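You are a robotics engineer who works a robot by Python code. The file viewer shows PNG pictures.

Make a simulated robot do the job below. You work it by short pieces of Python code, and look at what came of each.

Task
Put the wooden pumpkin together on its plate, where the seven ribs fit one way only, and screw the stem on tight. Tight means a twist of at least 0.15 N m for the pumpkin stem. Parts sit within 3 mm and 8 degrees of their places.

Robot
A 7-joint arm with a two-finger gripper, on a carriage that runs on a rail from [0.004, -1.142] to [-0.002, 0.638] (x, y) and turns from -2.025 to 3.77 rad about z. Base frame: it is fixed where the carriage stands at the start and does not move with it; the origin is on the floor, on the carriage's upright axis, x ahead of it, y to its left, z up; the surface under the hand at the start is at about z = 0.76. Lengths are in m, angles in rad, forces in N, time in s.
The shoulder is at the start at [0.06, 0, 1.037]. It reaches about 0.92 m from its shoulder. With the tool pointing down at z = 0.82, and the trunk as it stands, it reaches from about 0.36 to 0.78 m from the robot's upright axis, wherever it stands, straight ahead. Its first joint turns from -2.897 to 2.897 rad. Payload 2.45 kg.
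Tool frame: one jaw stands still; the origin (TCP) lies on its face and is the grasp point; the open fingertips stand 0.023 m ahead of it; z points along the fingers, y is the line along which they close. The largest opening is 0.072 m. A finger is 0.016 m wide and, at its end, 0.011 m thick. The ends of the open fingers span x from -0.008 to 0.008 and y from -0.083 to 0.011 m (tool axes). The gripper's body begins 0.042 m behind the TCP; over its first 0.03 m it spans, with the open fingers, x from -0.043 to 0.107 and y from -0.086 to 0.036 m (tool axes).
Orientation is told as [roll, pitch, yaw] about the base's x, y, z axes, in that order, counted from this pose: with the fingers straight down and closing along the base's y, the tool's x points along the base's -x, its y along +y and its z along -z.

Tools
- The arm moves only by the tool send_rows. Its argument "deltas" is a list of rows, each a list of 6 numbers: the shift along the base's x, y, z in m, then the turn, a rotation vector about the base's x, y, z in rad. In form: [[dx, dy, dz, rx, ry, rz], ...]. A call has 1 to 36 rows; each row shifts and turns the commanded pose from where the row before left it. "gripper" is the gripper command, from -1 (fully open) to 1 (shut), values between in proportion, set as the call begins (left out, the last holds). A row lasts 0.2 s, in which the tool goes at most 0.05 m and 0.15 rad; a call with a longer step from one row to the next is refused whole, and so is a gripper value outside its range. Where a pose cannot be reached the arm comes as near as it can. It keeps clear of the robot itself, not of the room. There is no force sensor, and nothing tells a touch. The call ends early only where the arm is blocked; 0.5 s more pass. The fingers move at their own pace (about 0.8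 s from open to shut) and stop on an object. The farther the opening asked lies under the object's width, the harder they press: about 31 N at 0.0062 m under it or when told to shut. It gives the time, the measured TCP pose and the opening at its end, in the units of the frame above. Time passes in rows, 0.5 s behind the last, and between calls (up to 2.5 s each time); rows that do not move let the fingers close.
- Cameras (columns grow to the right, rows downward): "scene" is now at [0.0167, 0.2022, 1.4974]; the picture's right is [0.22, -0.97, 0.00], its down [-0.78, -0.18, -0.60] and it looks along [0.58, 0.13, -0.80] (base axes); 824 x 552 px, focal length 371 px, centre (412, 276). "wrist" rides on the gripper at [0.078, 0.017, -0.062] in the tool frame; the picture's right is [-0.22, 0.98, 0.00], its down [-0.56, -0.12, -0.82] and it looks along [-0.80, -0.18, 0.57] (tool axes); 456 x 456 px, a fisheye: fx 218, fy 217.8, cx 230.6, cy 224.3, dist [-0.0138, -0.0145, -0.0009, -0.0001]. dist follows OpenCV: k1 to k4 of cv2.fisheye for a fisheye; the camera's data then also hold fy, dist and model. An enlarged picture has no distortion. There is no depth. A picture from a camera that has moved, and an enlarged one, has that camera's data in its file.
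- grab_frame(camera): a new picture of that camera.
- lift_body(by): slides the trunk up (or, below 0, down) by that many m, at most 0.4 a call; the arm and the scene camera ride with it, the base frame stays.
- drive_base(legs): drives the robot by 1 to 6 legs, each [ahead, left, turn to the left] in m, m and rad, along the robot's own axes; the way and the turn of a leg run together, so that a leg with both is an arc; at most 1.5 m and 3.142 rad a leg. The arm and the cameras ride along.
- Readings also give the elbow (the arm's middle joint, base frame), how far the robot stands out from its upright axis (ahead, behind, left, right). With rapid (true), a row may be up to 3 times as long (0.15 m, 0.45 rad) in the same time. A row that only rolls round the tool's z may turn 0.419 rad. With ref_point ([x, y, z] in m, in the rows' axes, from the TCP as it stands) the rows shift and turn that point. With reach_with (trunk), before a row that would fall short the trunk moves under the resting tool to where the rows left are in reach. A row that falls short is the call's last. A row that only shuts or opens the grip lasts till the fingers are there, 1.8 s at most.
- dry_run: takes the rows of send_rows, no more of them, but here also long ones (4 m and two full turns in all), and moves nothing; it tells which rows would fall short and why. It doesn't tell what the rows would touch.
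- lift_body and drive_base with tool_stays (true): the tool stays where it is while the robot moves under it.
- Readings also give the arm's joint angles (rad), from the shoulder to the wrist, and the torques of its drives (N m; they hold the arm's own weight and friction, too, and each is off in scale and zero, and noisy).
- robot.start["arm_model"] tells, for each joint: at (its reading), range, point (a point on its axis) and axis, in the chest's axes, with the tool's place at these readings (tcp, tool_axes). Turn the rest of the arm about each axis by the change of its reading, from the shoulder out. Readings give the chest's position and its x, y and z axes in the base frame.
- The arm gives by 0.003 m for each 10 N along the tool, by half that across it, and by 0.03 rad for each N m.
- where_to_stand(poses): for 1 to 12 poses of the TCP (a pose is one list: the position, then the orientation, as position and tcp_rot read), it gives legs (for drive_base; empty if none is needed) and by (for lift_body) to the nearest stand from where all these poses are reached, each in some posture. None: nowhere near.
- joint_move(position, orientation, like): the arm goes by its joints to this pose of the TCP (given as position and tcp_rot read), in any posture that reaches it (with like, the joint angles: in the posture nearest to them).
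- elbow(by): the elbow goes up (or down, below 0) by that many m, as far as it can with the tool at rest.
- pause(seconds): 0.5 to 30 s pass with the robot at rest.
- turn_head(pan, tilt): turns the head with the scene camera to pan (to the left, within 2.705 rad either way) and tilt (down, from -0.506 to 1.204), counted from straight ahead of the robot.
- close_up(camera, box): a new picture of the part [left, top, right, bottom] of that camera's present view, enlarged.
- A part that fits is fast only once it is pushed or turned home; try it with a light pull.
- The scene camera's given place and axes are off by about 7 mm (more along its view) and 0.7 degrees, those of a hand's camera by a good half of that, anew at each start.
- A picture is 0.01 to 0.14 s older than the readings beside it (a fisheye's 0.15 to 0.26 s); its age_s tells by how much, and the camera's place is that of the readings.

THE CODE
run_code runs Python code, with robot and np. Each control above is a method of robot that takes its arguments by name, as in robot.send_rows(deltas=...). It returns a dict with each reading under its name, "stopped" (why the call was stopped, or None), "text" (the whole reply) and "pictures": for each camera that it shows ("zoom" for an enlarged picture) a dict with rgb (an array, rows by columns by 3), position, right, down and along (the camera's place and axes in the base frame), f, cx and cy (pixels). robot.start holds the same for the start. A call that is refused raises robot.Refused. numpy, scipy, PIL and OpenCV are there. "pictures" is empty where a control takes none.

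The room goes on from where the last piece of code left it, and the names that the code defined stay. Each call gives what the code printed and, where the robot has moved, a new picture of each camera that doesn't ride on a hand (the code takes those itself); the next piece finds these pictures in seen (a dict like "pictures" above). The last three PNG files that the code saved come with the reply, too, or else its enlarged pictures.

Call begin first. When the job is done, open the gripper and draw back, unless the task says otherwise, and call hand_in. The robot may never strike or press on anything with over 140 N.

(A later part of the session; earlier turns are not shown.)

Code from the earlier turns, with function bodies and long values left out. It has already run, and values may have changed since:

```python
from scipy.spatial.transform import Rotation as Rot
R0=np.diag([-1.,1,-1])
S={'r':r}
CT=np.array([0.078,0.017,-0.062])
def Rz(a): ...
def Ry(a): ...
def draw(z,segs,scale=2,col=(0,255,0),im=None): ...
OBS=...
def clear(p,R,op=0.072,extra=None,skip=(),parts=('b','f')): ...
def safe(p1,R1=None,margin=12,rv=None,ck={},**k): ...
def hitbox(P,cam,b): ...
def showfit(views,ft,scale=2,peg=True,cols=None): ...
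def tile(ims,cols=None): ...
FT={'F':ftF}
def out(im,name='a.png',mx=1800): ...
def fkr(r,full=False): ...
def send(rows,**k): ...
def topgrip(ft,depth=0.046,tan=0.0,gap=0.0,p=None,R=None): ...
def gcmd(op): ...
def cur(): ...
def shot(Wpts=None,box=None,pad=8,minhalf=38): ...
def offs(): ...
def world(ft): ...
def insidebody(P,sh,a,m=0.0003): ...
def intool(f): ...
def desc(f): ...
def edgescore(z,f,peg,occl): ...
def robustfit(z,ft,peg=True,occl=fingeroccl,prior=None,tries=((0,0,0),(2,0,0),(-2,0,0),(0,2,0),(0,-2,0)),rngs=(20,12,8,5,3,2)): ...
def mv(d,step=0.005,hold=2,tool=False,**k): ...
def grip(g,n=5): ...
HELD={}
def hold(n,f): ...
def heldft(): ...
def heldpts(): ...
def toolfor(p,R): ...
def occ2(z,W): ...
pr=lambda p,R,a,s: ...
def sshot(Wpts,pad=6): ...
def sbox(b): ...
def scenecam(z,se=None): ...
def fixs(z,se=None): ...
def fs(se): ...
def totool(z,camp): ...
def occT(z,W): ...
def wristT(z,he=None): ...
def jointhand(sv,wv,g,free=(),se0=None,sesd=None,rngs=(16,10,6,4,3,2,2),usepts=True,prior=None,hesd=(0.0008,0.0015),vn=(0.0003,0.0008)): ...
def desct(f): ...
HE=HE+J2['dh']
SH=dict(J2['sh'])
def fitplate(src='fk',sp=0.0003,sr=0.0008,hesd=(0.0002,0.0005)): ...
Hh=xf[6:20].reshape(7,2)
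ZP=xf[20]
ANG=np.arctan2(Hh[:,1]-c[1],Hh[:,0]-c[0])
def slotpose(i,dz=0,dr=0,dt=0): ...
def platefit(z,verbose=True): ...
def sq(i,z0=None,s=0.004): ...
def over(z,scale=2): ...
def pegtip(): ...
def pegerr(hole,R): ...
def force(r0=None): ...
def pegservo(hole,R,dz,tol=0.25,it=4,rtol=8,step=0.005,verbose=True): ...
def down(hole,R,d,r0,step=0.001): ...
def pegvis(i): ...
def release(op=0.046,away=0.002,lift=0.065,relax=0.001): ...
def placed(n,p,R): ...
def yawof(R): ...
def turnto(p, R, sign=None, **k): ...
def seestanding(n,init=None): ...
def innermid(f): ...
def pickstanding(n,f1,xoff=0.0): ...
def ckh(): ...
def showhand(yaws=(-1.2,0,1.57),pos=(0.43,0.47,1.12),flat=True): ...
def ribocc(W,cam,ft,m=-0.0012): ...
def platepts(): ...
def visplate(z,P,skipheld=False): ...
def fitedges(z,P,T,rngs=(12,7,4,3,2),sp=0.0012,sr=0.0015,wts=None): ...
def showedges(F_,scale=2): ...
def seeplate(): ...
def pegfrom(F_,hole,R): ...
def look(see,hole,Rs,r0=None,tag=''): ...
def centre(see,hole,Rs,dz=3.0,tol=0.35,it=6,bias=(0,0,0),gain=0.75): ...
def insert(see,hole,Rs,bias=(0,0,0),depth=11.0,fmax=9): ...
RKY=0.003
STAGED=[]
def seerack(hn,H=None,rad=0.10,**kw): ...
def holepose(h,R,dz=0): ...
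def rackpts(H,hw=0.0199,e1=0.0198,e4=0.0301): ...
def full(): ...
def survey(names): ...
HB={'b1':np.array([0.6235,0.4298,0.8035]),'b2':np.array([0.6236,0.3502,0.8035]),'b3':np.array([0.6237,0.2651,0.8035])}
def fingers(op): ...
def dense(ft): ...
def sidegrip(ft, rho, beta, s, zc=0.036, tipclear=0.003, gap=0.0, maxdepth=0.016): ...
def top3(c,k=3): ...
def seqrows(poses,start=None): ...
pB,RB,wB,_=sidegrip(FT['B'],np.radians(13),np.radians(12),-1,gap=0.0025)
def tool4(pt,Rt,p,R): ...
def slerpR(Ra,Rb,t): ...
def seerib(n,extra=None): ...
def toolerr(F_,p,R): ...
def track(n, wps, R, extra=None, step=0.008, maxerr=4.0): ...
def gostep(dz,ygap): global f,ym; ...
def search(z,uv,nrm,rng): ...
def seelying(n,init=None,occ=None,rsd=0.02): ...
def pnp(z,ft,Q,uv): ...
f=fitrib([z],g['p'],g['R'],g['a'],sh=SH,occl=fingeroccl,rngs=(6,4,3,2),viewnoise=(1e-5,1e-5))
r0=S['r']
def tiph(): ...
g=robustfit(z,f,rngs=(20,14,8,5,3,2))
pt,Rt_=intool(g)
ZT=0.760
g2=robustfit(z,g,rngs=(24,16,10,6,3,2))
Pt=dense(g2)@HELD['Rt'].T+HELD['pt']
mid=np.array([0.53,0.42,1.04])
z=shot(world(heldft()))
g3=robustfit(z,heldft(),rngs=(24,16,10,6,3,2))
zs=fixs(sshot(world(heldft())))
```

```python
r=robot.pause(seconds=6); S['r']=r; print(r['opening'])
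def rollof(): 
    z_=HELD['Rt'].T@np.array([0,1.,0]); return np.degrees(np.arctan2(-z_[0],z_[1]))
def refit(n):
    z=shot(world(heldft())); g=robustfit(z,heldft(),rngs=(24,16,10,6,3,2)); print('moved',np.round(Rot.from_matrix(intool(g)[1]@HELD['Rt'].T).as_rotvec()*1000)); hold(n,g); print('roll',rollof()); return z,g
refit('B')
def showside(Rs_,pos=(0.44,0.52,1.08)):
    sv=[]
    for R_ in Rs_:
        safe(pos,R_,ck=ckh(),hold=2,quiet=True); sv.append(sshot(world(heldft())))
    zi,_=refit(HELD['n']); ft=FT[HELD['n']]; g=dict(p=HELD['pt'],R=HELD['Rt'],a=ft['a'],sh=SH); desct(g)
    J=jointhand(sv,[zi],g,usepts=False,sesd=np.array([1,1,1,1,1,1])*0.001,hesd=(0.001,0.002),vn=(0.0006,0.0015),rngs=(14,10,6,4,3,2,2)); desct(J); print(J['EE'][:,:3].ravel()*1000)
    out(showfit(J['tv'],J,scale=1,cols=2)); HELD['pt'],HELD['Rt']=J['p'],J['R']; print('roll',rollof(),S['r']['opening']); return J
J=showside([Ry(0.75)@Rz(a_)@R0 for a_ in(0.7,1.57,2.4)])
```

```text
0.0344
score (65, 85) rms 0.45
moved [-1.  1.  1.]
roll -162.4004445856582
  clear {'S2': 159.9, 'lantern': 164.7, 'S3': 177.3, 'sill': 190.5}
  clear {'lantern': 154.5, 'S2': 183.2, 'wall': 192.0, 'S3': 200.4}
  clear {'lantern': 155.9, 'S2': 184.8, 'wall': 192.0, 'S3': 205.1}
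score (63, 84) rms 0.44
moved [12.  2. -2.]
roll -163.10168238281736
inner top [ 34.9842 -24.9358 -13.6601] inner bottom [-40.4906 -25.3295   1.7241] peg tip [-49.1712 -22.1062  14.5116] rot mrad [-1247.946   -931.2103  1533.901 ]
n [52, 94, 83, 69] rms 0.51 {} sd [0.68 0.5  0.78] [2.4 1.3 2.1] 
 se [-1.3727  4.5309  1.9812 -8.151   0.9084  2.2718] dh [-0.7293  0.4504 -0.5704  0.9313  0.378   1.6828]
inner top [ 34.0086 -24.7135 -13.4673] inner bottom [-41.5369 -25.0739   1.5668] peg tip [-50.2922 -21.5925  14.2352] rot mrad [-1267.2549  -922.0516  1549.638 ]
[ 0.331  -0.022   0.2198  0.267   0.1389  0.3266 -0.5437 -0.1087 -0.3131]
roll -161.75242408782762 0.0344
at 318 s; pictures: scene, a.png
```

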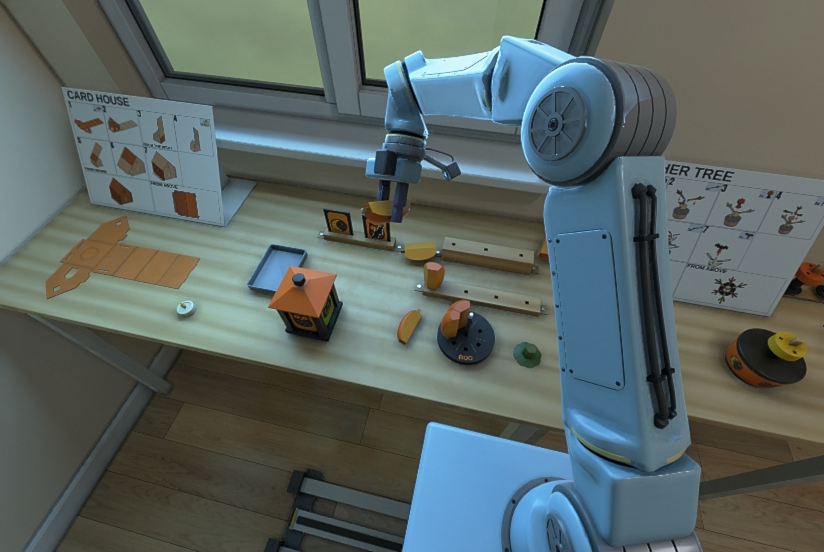

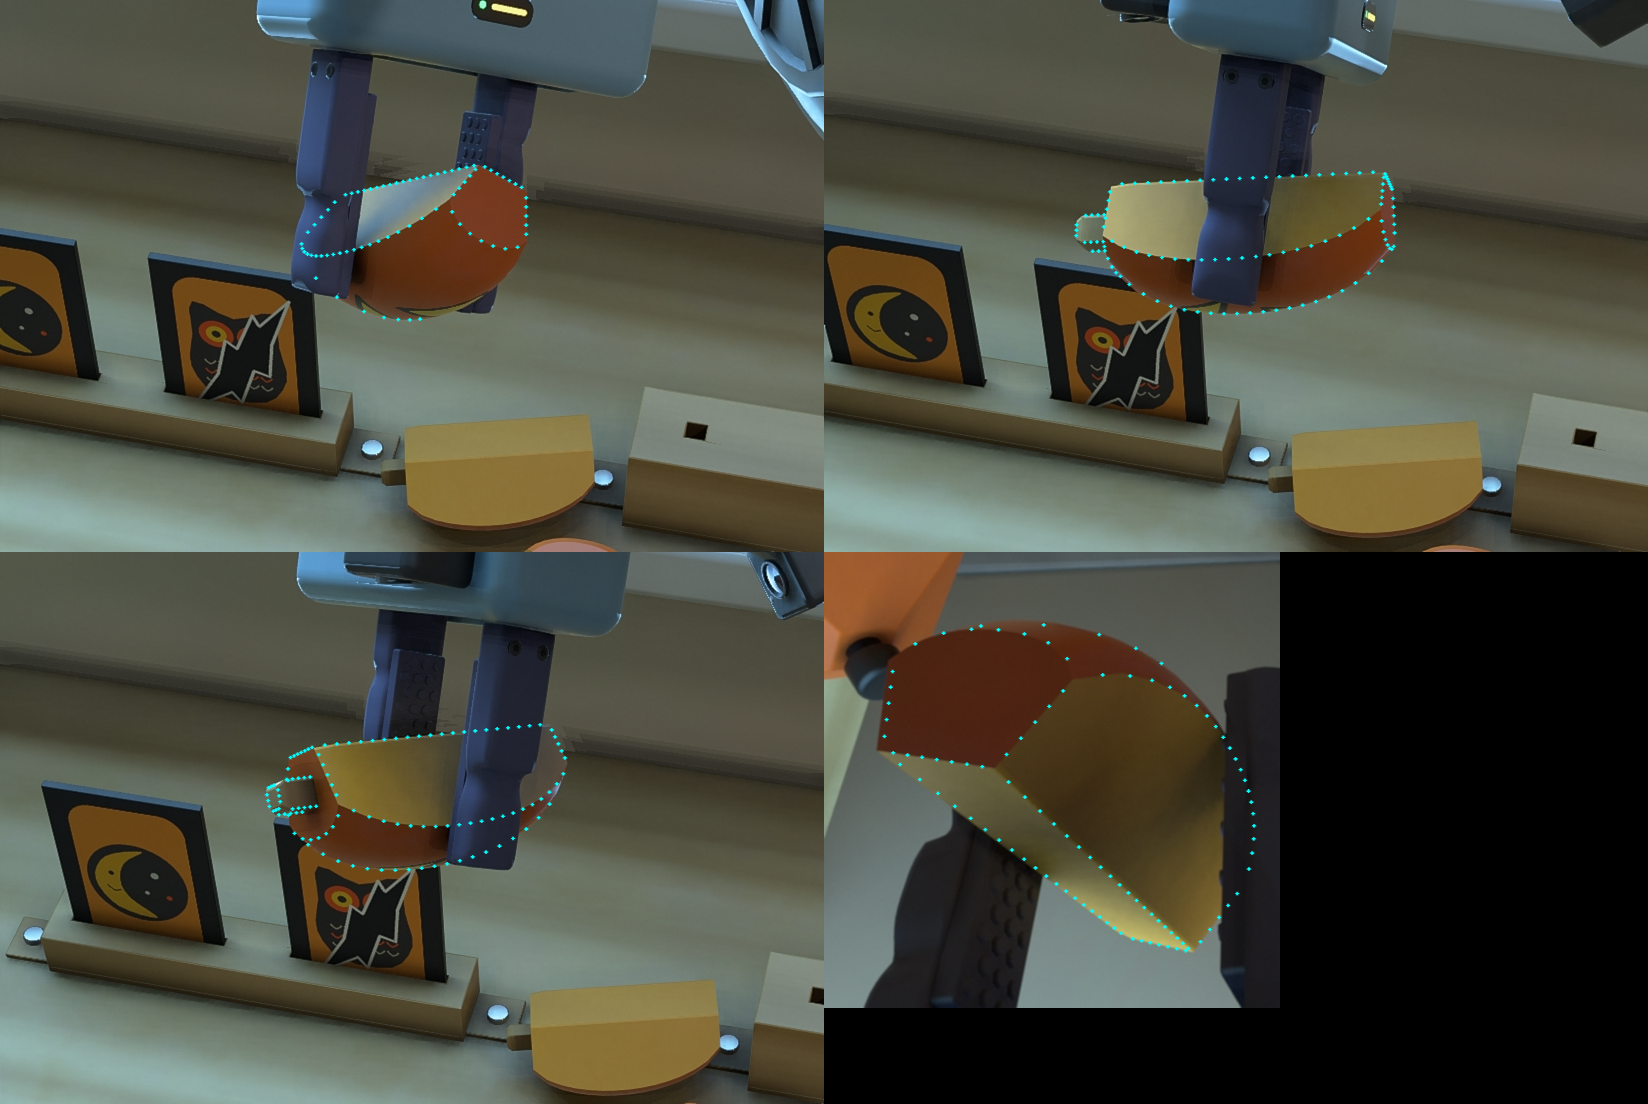

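```python
def armclear(dz=0):
    p,R,Jt=fkr(S['r'],True); a=Jt[3][0]; b=Jt[4][0]; c_=Jt[5][0]
    P=np.vstack([np.linspace(Jt[1][0],a,15),np.linspace(a,b,5),np.linspace(b,c_,12)])+[0,0,dz]; rad=np.r_[np.full(20,0.075),np.linspace(0.07,0.055,12)]; o={}
    for n,bx in OBS.items():
        dd=np.maximum(np.array(bx[0::2])-P,P-np.array(bx[1::2])); o[n]=float((np.linalg.norm(np.maximum(dd,0),axis=1)-rad).min())
    print('elbow',a,'wrist',c_,top3(o)); return min(o.values())
hole=HB['b2']; Rs=Rz(RKY); pi_,Ri_=toolfor(*holepose(hole,Rs,0.011+0.008)); print(pi_,Ri_[:,2],top3(clear(*toolfor(*holepose(hole,Rs)),op=0.05)))
safe([0.55,0.36,1.03],Rz(1.57)@R0,ck=ckh(),quiet=True)
print(robot.dry_run(deltas=seqrows([(pi_+[0,0,0.14],Ri_),(pi_,Ri_)]))['text'])
safe(pi_+[0,0,0.14],Ri_,ck=ckh(),hold=1,rstep=0.1); armclear(); armclear(-0.16)
```

```text
[0.6264 0.3286 0.8637] [ 0.9308  0.309  -0.1952] {'rackB': 21.4, 'stem': 25.9, 'rackF': 41.1}
  clear {'S2': 156.2, 'lantern': 162.3, 'sill': 162.9, 'S3': 177.1}
every row is in reach
  clear {'sill': 105.5, 'S2': 144.7, 'rackB': 147.8, 'rod': 148.9}
t 325.9 p [0.6266, 0.3277, 0.9998] rpy [-0.012, 1.375, -2.832] op 0.0344 q [-1.08, 1.283, -1.339, 2.201, 0.241, -1.595, -1.415] stop None
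  err mm,rad [ 0.1875 -0.9354 -3.8607] [ 0.0069  0.0016 -0.0001]
elbow [0.2781 0.5201 1.1438] wrist [0.4581 0.2701 1.0358] {'rod': 137.0, 'S3': 149.1, 'S1': 155.2}
elbow [0.2781 0.5201 1.1438] wrist [0.4581 0.2701 1.0358] {'rod': -16.3, 'S3': -2.7, 'S1': 2.5}
at 326 s; pictures: scene
```

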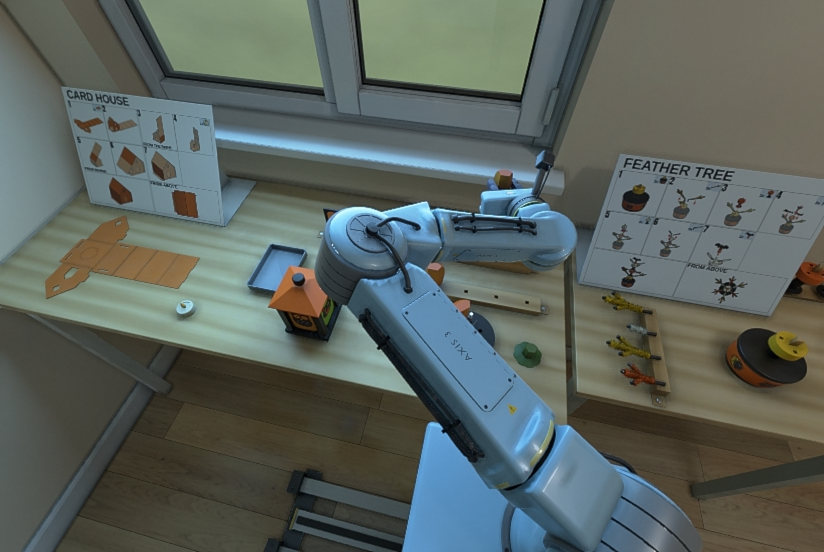

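```python
r=robot.elbow(by=0.2); S['r']=r; print(r['text']); armclear(); armclear(-0.16); print(offs())
```

```text
time_s: 328.1
position: [0.6278, 0.3274, 0.9997]
tcp_rot: [-0.006, 1.374, -2.833]
opening: 0.0344
joint angles: [-0.511, 0.693, -0.4, 2.203, 0.19, -1.332, -2.461]
joint torques: [1.62, -19.3, -2.22, -4.03, 0.48, -0.71, 0.13]
elbow: [0.3196, 0.3184, 1.3286]
trunk travel left (down, up): [-0.52, 0.07]
robot x, y, heading: [-0.0008, 0.1932, -0.003]
stands out: [0.653, 0.228, 0.655, 1.547]
chest position: [-0.0005, 0.1925, 1.0379]
chest axes: [[1.0, -0.0024, -0.0001], [0.0024, 1.0, 0.0005], [0.0001, -0.0005, 1.0]]
head pan, tilt: [0.227, 0.932]
elbow [0.3169 0.3187 1.3277] wrist [0.457  0.2702 1.0369] {'rod': 145.1, 'S3': 153.4, 'S1': 166.4}
elbow [0.3169 0.3187 1.3277] wrist [0.457  0.2702 1.0369] {'stem': 24.6, 'rod': 46.5, 'S3': 47.1}
(array([-0.0002, -0.0028, -0.0024]), array([ 0.0054,  0.0026, -0.004 ]))
at 328 s; pictures: scene
```

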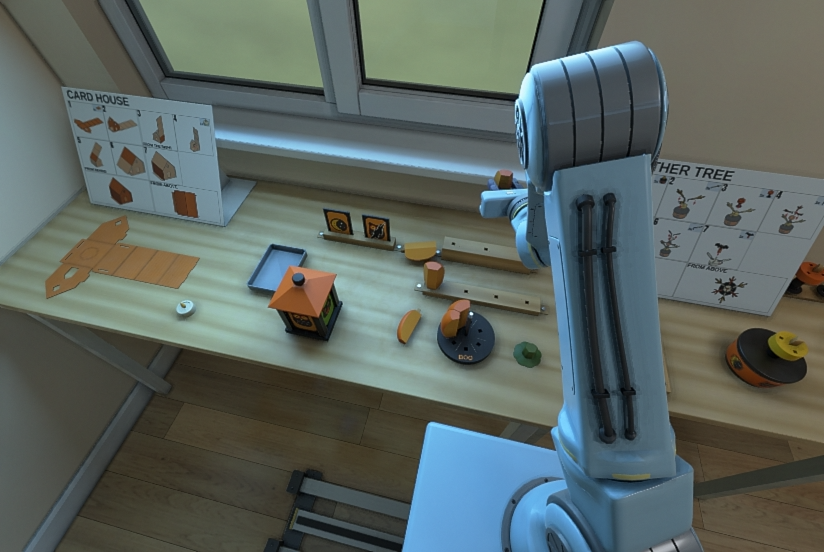

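```python
def fingeroccl(z,W):
    p,R=z['avg']; Wt=(W-p)@R; cam=CT+HE[:3]; op=z.get('op',0.072)
    return hitbox(Wt,cam,(-.0098,.0098,-.0008,.0135,-.045,.024))|hitbox(Wt,cam,(-.0098,.0098,-op-.0145,-op+.0008,-.045,.024))|hitbox(Wt,cam,(-.043,.025,-.077,.028,-.1,-.041))
safe(pi_+[0,0,0.06],Ri_,ck=ckh(),step=0.02,quiet=True); armclear()
safe(pi_+[0,0,0.012],Ri_,ck=ckh(),step=0.012,hold=2); armclear()
see=seerack('b2',HB,rad=0.12,e1=0.0247,e4=0.030); look(see,hole,Rs); print(S['F']['x']*1000)
zs=fixs(sshot(np.vstack([world(heldft()),hole])))
im2=showfit([zs],heldft(),scale=1); draw(zs,[[HB[n]+[a,b,0] for a,b in((.0045,.0045),(.0045,-.0045),(-.0045,-.0045),(-.0045,.0045),(.0045,.0045))] for n in HB],scale=1,im=im2)
out(tile([showedges(S['F']),im2]))
```

```text
clear {'rackB': 67.8, 'S2': 77.7, 'S3': 85.0, 'rod': 86.7}
elbow [0.3679 0.3296 1.2646] wrist [0.4574 0.2702 0.9564] {'rod': 83.5, 'S3': 87.9, 'stem': 97.7}
  clear {'rackB': 19.8, 'S2': 55.3, 'stem': 56.1, 'S3': 56.2}
t 330.7 p [0.6265, 0.3259, 0.8734] rpy [-0.014, 1.373, -2.835] op 0.0344 q [-0.431, 1.005, -0.291, 2.136, 0.396, -1.641, -2.396] stop None
  err mm,rad [ 0.0875 -2.7354 -2.2607] [ 0.0066  0.0036 -0.0012]
elbow [0.3936 0.3342 1.2222] wrist [0.4576 0.2705 0.9085] {'stem': 52.9, 'S3': 58.3, 'rod': 58.5}
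 peg r,t,z [-1.63 -2.23 16.3 ] rot [ 5.2  2.3 -2.7] good 74/75 F None dz -2.6
[-1.9166 -0.2608 -1.1353 -1.5723 -0.1781  0.3854]
at 331 s; pictures: scene, a.png
```

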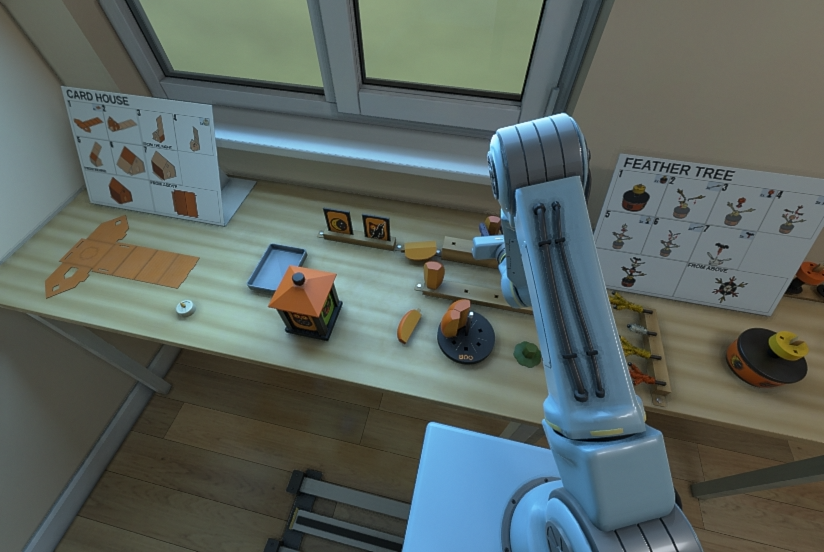

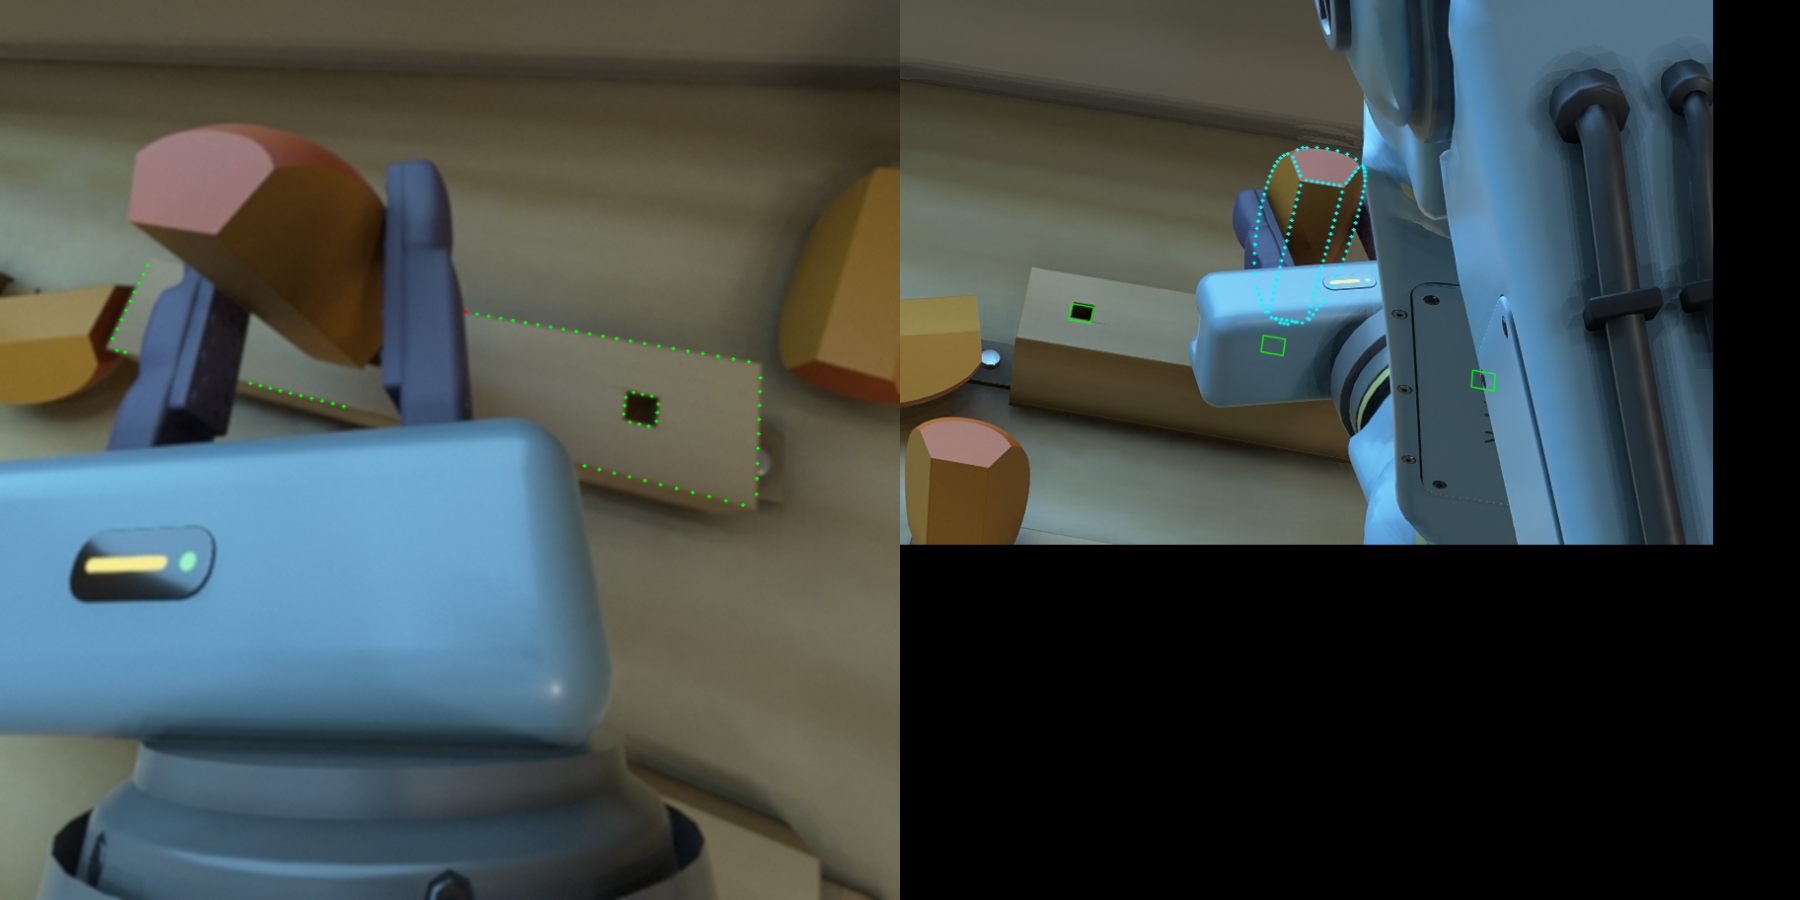

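```python
def tocamframe(J):
    cp1,cR1=wristT(None,HE+J['dh']); cp0,cR0=wristT(None,HE); M=cR0@cR1.T
    return cp0+M@(J['p']-cp1),M@J['R']
HELD['pt'],HELD['Rt']=tocamframe(J); keep=(HELD['pt'].copy(),HELD['Rt'].copy())
tipT=lambda:(HELD['pt']+HELD['Rt']@[SH['px'],0,-SH['pl']])*1000
print(tipT()); z,g=refit('B'); print(tipT()); out(showfit([z],g),'b.png')
HELD['pt'],HELD['Rt']=keep
HB['b2'][1]=0.3500; HB['b3'][1]=0.2650; HB['b1'][1]=0.4299; hole=HB['b2']
e,er=look(see,hole,Rs); 
def fixrot(see,hole,Rs,thr=5):
    e,er=look(see,hole,Rs,tag='r')
    if np.abs(er).max()>thr:
        dr=-er/1000*0.8; dp=-np.cross(dr,pegtip()[0]-cur()[0]); n=int(np.ceil(np.linalg.norm(dr)/0.03)); send([list(map(float,np.r_[dp,dr]/n))]*n+[[0.]*6])
mv([-e[0]/1000,-e[1]/1000,-(e[2]-6)/1000],step=0.006,hold=1); fixrot(see,hole,Rs,7)
centre(see,hole,Rs,dz=3.5); armclear()
```

```text
[-49.637  -22.0983  14.6538]
score (62, 85) rms 0.44
moved [6. 8. 3.]
roll -162.16578038311454
[-49.2939 -22.427   15.0151]
 peg r,t,z [-1.31 -1.44 17.04] rot [ 4.9  2.7 -0.9] good 70/75 F None dz -2.6
r peg r,t,z [0.35 0.04 8.64] rot [ 4.5  3.7 -1.8] good 74/75 F None dz -3.7
c peg r,t,z [0.35 0.05 8.66] rot [ 4.5  3.7 -1.8] good 74/75 F None dz -3.7
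c peg r,t,z [-0.83 -0.27  2.42] rot [ 5.   3.1 -0.6] good 76/77 F None dz -3.0
c peg r,t,z [-0.1  -0.04  2.51] rot [ 4.1  4.8 -1.7] good 75/77 F None dz -3.3
elbow [0.4001 0.3362 1.2086] wrist [0.4586 0.2716 0.894 ] {'stem': 40.4, 'S3': 51.1, 'rod': 53.7}
at 333 s; pictures: scene, b.png
```

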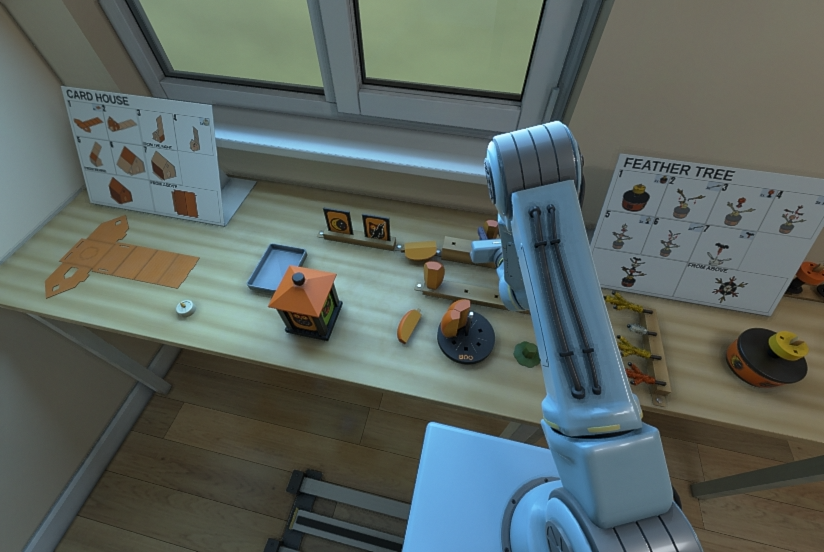

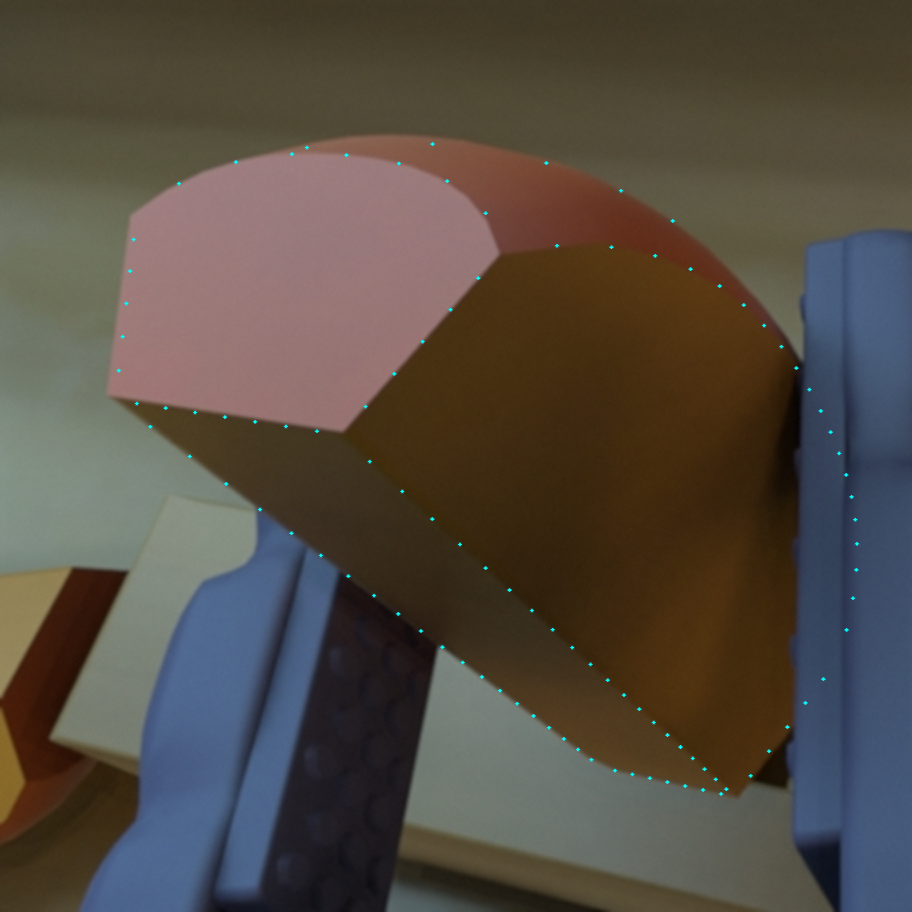

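```python
ok=insert(see,hole,Rs,fmax=6); print(ok); z=shot(world(heldft())); g=robustfit(z,heldft(),rngs=(24,16,10,6,3,2)); print(np.round(Rot.from_matrix(intool(g)[1]@HELD['Rt'].T).as_rotvec()*1000),(intool(g)[0]-HELD['pt'])*1000); out(np.hstack([showedges(S['F']),showfit([z],g)]))
```

```text
i peg r,t,z [-0.08 -0.07  2.38] rot [ 4.   4.8 -1.7] good 74/77 F None dz -3.3
i peg r,t,z [-0.19  0.01  2.17] rot [ 3.6  2.2 -1.3] good 77/78 F [0. 0. 0.] dz -2.1
i peg r,t,z [-0.05  1.03 -0.19] rot [ 4.2  4.8 -1. ] good 78/79 F [ 0.2 -0.1  0. ] dz -3.2
i peg r,t,z [ 0.25  0.44 -3.11] rot [ 4.2  5.  -0.8] good 81/84 F [-0.8 -0.5  0.9] dz -4.2
i peg r,t,z [ 0.16  0.3  -5.57] rot [ 4.1  2.5 -1.7] good 82/85 F [ 0.1 -0.2  0.3] dz -2.7
i peg r,t,z [ 0.15  0.19 -8.13] rot [ 5.1  2.6 -0.8] good 84/87 F [-1.2 -0.2  0.4] dz -2.4
i peg r,t,z [ 0.15  0.15 -9.9 ] rot [ 5.4  2.7 -1.3] good 89/91 F [-0.8 -0.7  0.3] dz -2.2
i peg r,t,z [  0.32   0.18 -10.39] rot [ 6.1  2.3 -2.4] good 90/92 F [-0.2 -0.3 -3.4] dz -1.3
i peg r,t,z [  0.26   0.22 -10.43] rot [ 7.3 -0.  -0.9] good 90/92 F [-1.7 -0.4 -4.7] dz -0.1
i peg r,t,z [  0.55   0.21 -10.53] rot [ 8.4 -1.8  0. ] good 88/92 F [-3.3 -0.8 -6.4] dz 1.0
seated 3.3
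True
score (63, 84) rms 0.46
[ 1. -6.  9.] [ 0.8023 -0.4547 -0.2854]
at 341 s; pictures: scene, a.png
```

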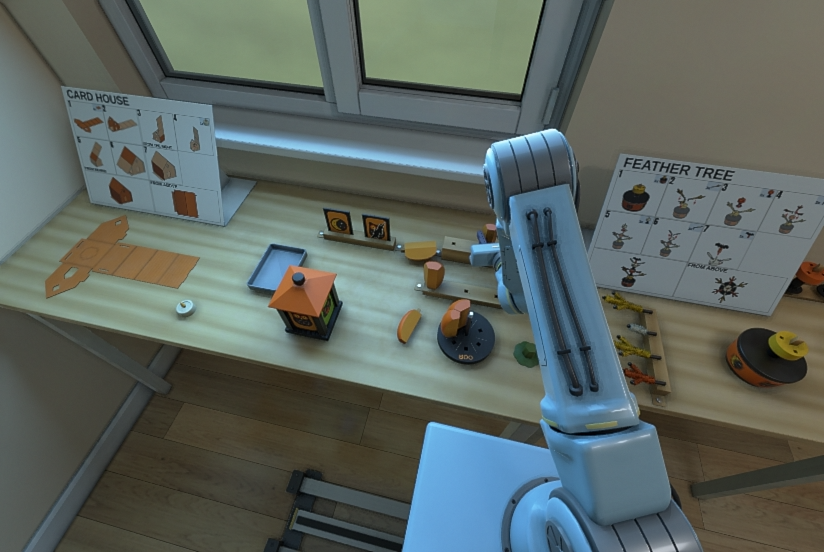

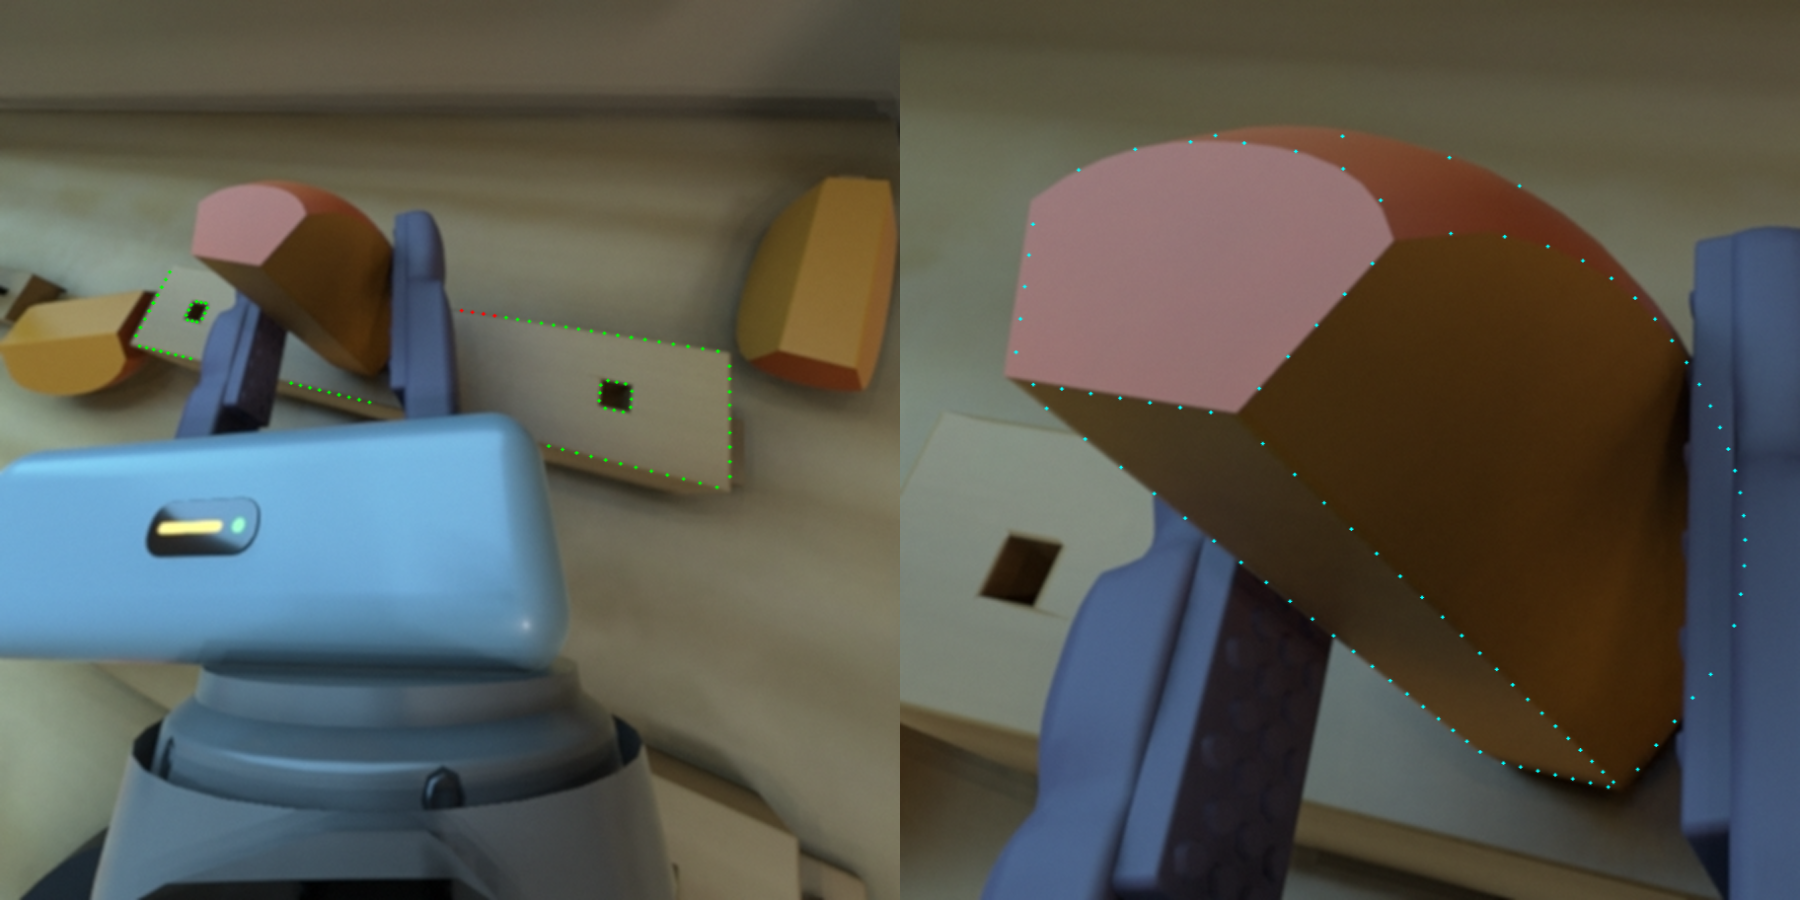

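```python
def siderelease(op):
    mv([0,0,0.0025],hold=0); send([[0.]*6]*3,gripper=gcmd(op)); print('opening',S['r']['opening'])
    mv([0,0.005,0],tool=True,hold=1); mv([0,0,0.075],step=0.012,hold=0); mv([0,0,0.06],step=0.025,hold=1)
siderelease(0.054); placed('B',*holepose(hole,Rs)); STAGED.append('B'); armclear()
ft=FT['B']; pg,Rg=topgrip(ft,gap=0.003); ck=dict(op=0.054)
print(robot.dry_run(deltas=seqrows([([0.58,0.35,1.0],Rg),(pg+[0,0,0.062],Rg),(pg,Rg)]))['text'])
safe([0.58,0.35,1.0],Rg,ck=ck,rstep=0.11); armclear()
safe(pg+[0,0,0.062],Rg,hold=2,ck=ck)
z,f1=seestanding('B'); out(showfit([z],f1,peg=False))
```

```text
opening 0.0537
elbow [0.3339 0.3213 1.3108] wrist [0.4612 0.2688 1.0148] {'rod': 128.7, 'S3': 135.3, 'S1': 150.3}
every row is in reach
  clear {'B': 78.8, 'sill': 96.2, 'S2': 129.9, 'rod': 133.4}
t 350.1 p [0.5786, 0.3504, 0.9991] rpy [0.001, -0.004, 1.569] op 0.0537 q [-0.885, 0.824, -0.984, 1.623, 0.384, 1.318, -2.243] stop None
  err mm,rad [-1.4  0.4 -0.9] [ 0.004   0.001  -0.0048]
elbow [0.2824 0.4155 1.2974] wrist [0.5797 0.3499 1.1797] {'wall': 185.3, 'sill': 240.0, 'B': 245.9}
  clear {'B': 16.3, 'sill': 62.1, 'rackB': 92.8, 'S2': 110.3}
t 351.5 p [0.6087, 0.3478, 0.9171] rpy [0.002, -0.003, 1.568] op 0.0537 q [-0.799, 0.988, -0.915, 1.564, 0.538, 1.227, -2.274] stop None
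  err mm,rad [-0.6168 -2.1572 -2.4277] [ 0.003   0.002  -0.0058]
score (66, 82) rms 0.38
inner top [-1.2813 -1.8663 35.4471] inner bottom [ -1.0368  -1.9803 112.4743] peg tip [ -1.1065 -13.2794 123.501 ] rot mrad [ 1.4651  3.1812 -9.2839]
at 352 s; pictures: scene, a.png
```

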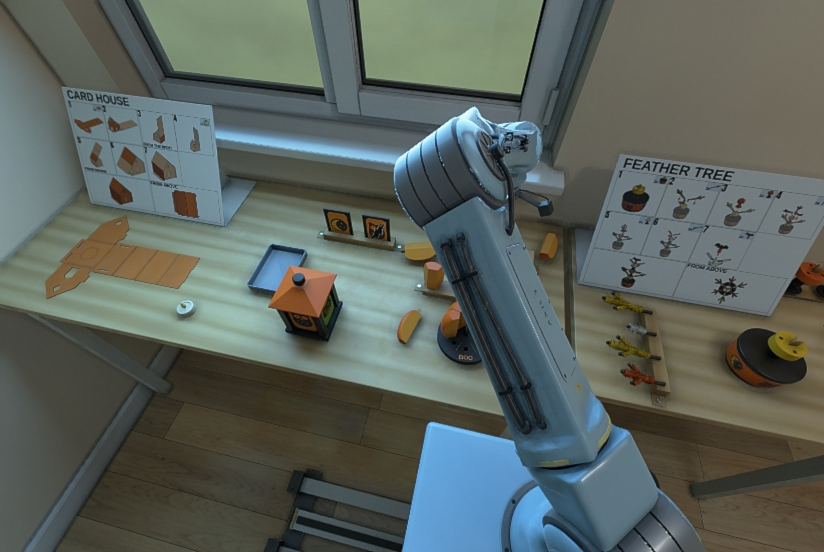

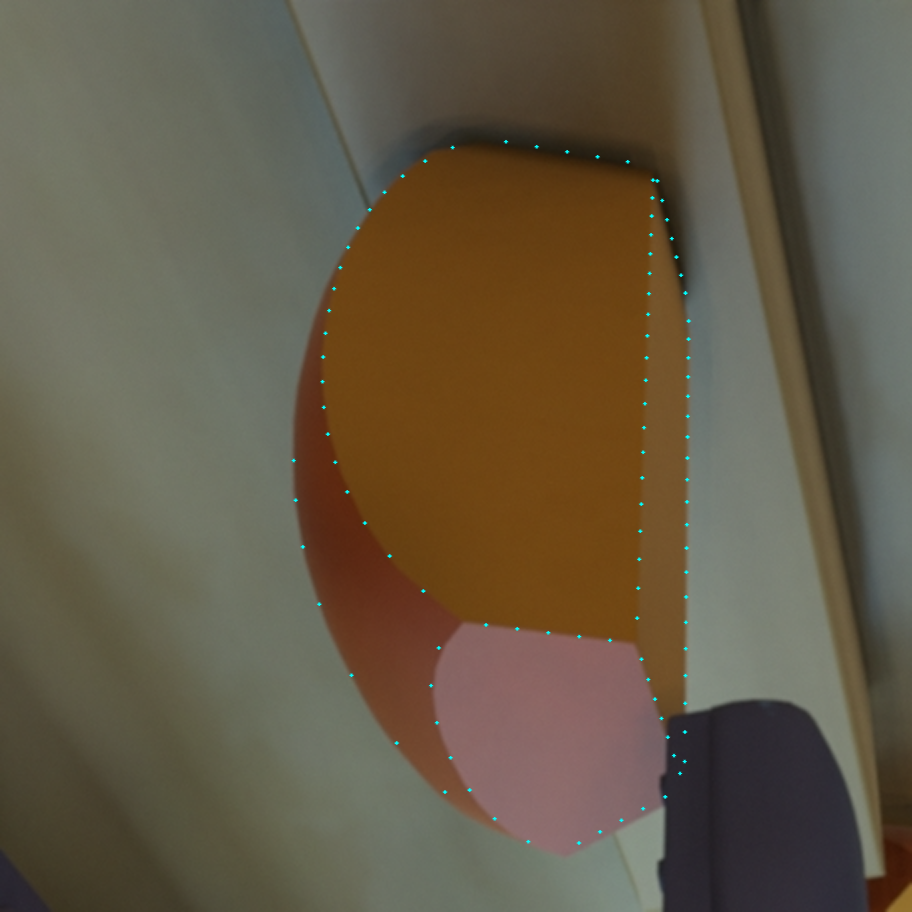

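```python
pickstanding('B',f1,xoff=0.003); STAGED.remove('B')
mv([0,0,0.018],step=0.005,hold=0); mv([0,0,0.08],step=0.025,hold=0)
safe([0.52,0.40,1.05],ck=ckh(),quiet=True)
r=robot.elbow(by=0.1); S['r']=r
J=showhand(yaws=(1.57,0.4))
```

```text
score (49, 71) rms 0.5
inner top [  3.4346  -4.7282 -18.409 ] inner bottom [ 3.4601 -4.8235 58.6187] peg tip [  3.3457 -16.1199  69.6478] rot mrad [  1.2363   0.338  -10.4607]
opening 0.0417
opening 0.0334
score (47, 63) rms 0.44
inner top [  2.9688   0.5094 -25.9073] inner bottom [ 3.3604  0.4998 51.1194] peg tip [  3.4392 -10.7849  62.1608] rot mrad [0.1299 5.0843 2.0085]
  clear {'sill': 94.9, 'rackB': 100.5, 'S2': 111.2, 'wall': 142.6}
  clear {'S2': 144.4, 'S3': 156.1, 'rod': 173.3, 'S1': 174.3}
  clear {'S1': 208.4, 'S3': 209.7, 'rod': 212.5, 'S2': 218.8}
inner top [  2.9688   0.5094 -25.9073] inner bottom [ 3.3604  0.4998 51.1194] peg tip [  3.4392 -10.7849  62.1608] rot mrad [0.1299 5.0843 2.0085]
n [86, 103, 70] rms 0.48 {} sd [0.23 0.17 0.22] [1.2 1.5 2.3] 
 se [-1.718   4.4031  1.2062 -8.0042  1.26    2.316 ] dh [-0.0442  0.0174 -0.0083  0.0104  0.0418 -0.0048]
inner top [  3.1463   0.679  -26.0578] inner bottom [ 3.2211  0.4772 50.9696] peg tip [  3.1906 -10.8349  61.9831] rot mrad [ 2.6183  0.9756 -3.6546]
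[-0.1513  0.2524 -0.0799  0.3599 -0.3354  0.0625]
at 365 s; pictures: scene, a.png
```

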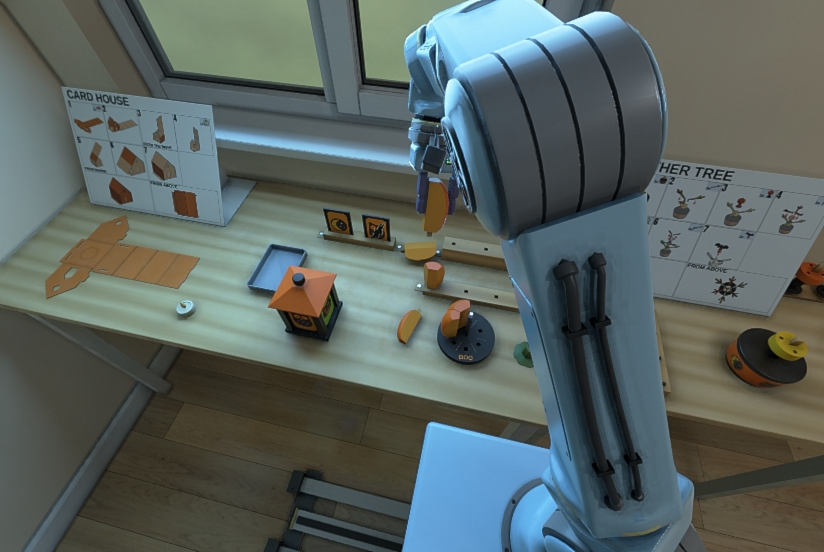

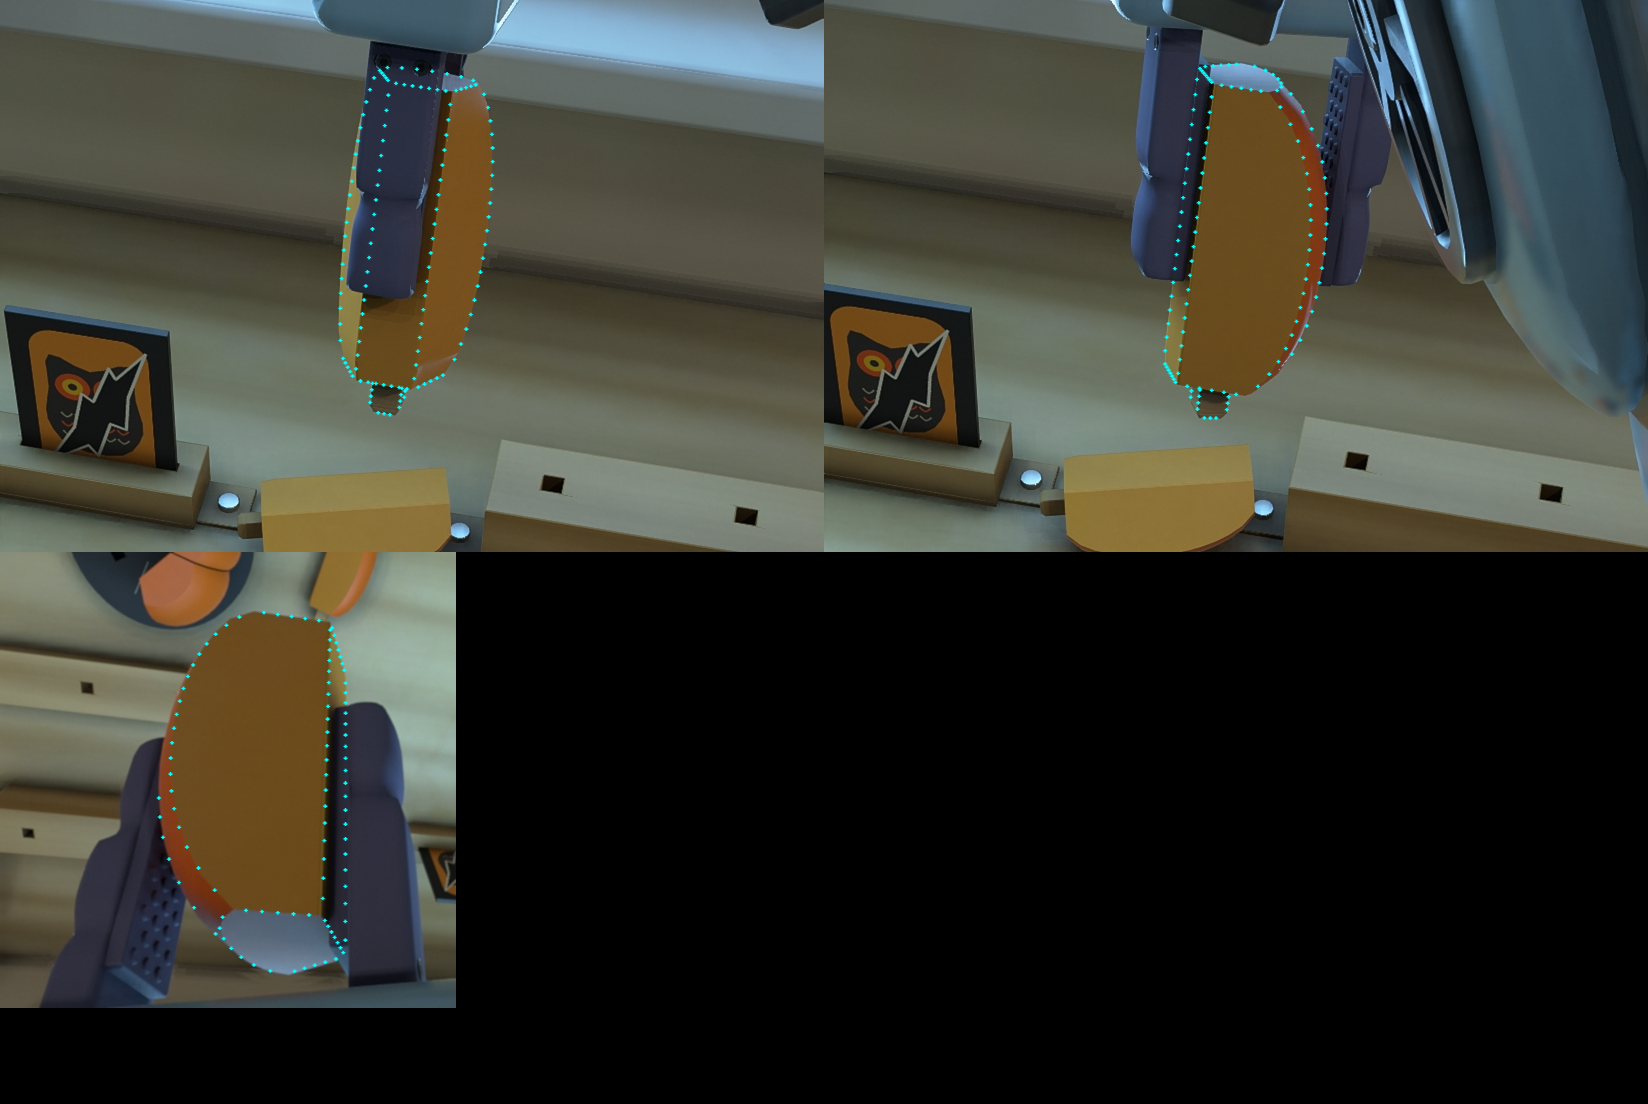

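```python
def approach(i,dr,dt,via=None):
    hole=np.r_[Hh[i],ZP]; Rs=Rz(ANG[i])
    pt_,Rt_=toolfor(*slotpose(i,0.011+0.006,dr=dr/1000,dt=dt/1000))
    for v in (via or []): safe(*v,ck=ckh(),quiet=True)
    safe(pt_+[0,0,0.12],Rt_,ck=ckh(),hold=1)
    q,Q=cur(); mv(pt_+[0,0,0.09]-q,step=0.015,hold=1); armclear(-0.11)
    fixrot(seeplate,hole,Rs,6); e,er=look(seeplate,hole,Rs); out(showedges(S['F']),'b.png'); return hole,Rs
def descend(hole,Rs,dr,dt,zs=(70,40,5),see=None):
    see=see or seeplate; tgt=Rs@[dr,dt,0]; e,er=look(see,hole,Rs,tag='d')
    for z_ in zs:
        for k in range(3):
            if np.abs(e-tgt)[:2].max()<0.8: break
            mv(np.r_[(tgt-e)[:2]/1000*0.8,0],hold=1); e,er=look(see,hole,Rs,tag='d')
        if S['F']['good'].sum()<15: raise RuntimeError('few edges')
        mv([0,0,-(e[2]-z_)/1000],step=0.008,hold=1); e,er=look(see,hole,Rs,tag='d')
        if e[2]-z_>4: raise RuntimeError('held up')
    out(showedges(S['F']),'b.png')
hole,Rs=approach(6,4,2,via=[([0.42,0.42,1.03],Rz(-1.0)@R0)])
```

```text
clear {'rod': 110.1, 'S3': 114.3, 'S1': 114.4, 'S2': 141.5}
  clear {'rod': 45.0, 'S1': 49.0, 'S3': 57.1, 'plate': 125.6}
t 370.9 p [0.3752, 0.3762, 0.9624] rpy [0.004, -0.007, -2.342] op 0.0334 q [-1.531, 0.972, -1.499, 2.283, 0.742, 1.349, 1.332] stop None
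  err mm,rad [ 0.1875 -2.4223 -2.2124] [-0.0053  0.0032 -0.0063]
elbow [0.1199 0.5382 1.2448] wrist [0.3753 0.3807 1.1163] {'rod': 86.1, 'S1': 97.8, 'S3': 100.4}
r peg r,t,z [ 4.79  2.06 97.72] rot [-5.4  4.5 -3.3] good 118/128 F None dz -1.4
 peg r,t,z [ 4.8   2.04 97.73] rot [-5.4  4.5 -3.4] good 117/128 F None dz -1.4
at 372 s; pictures: scene, b.png
```

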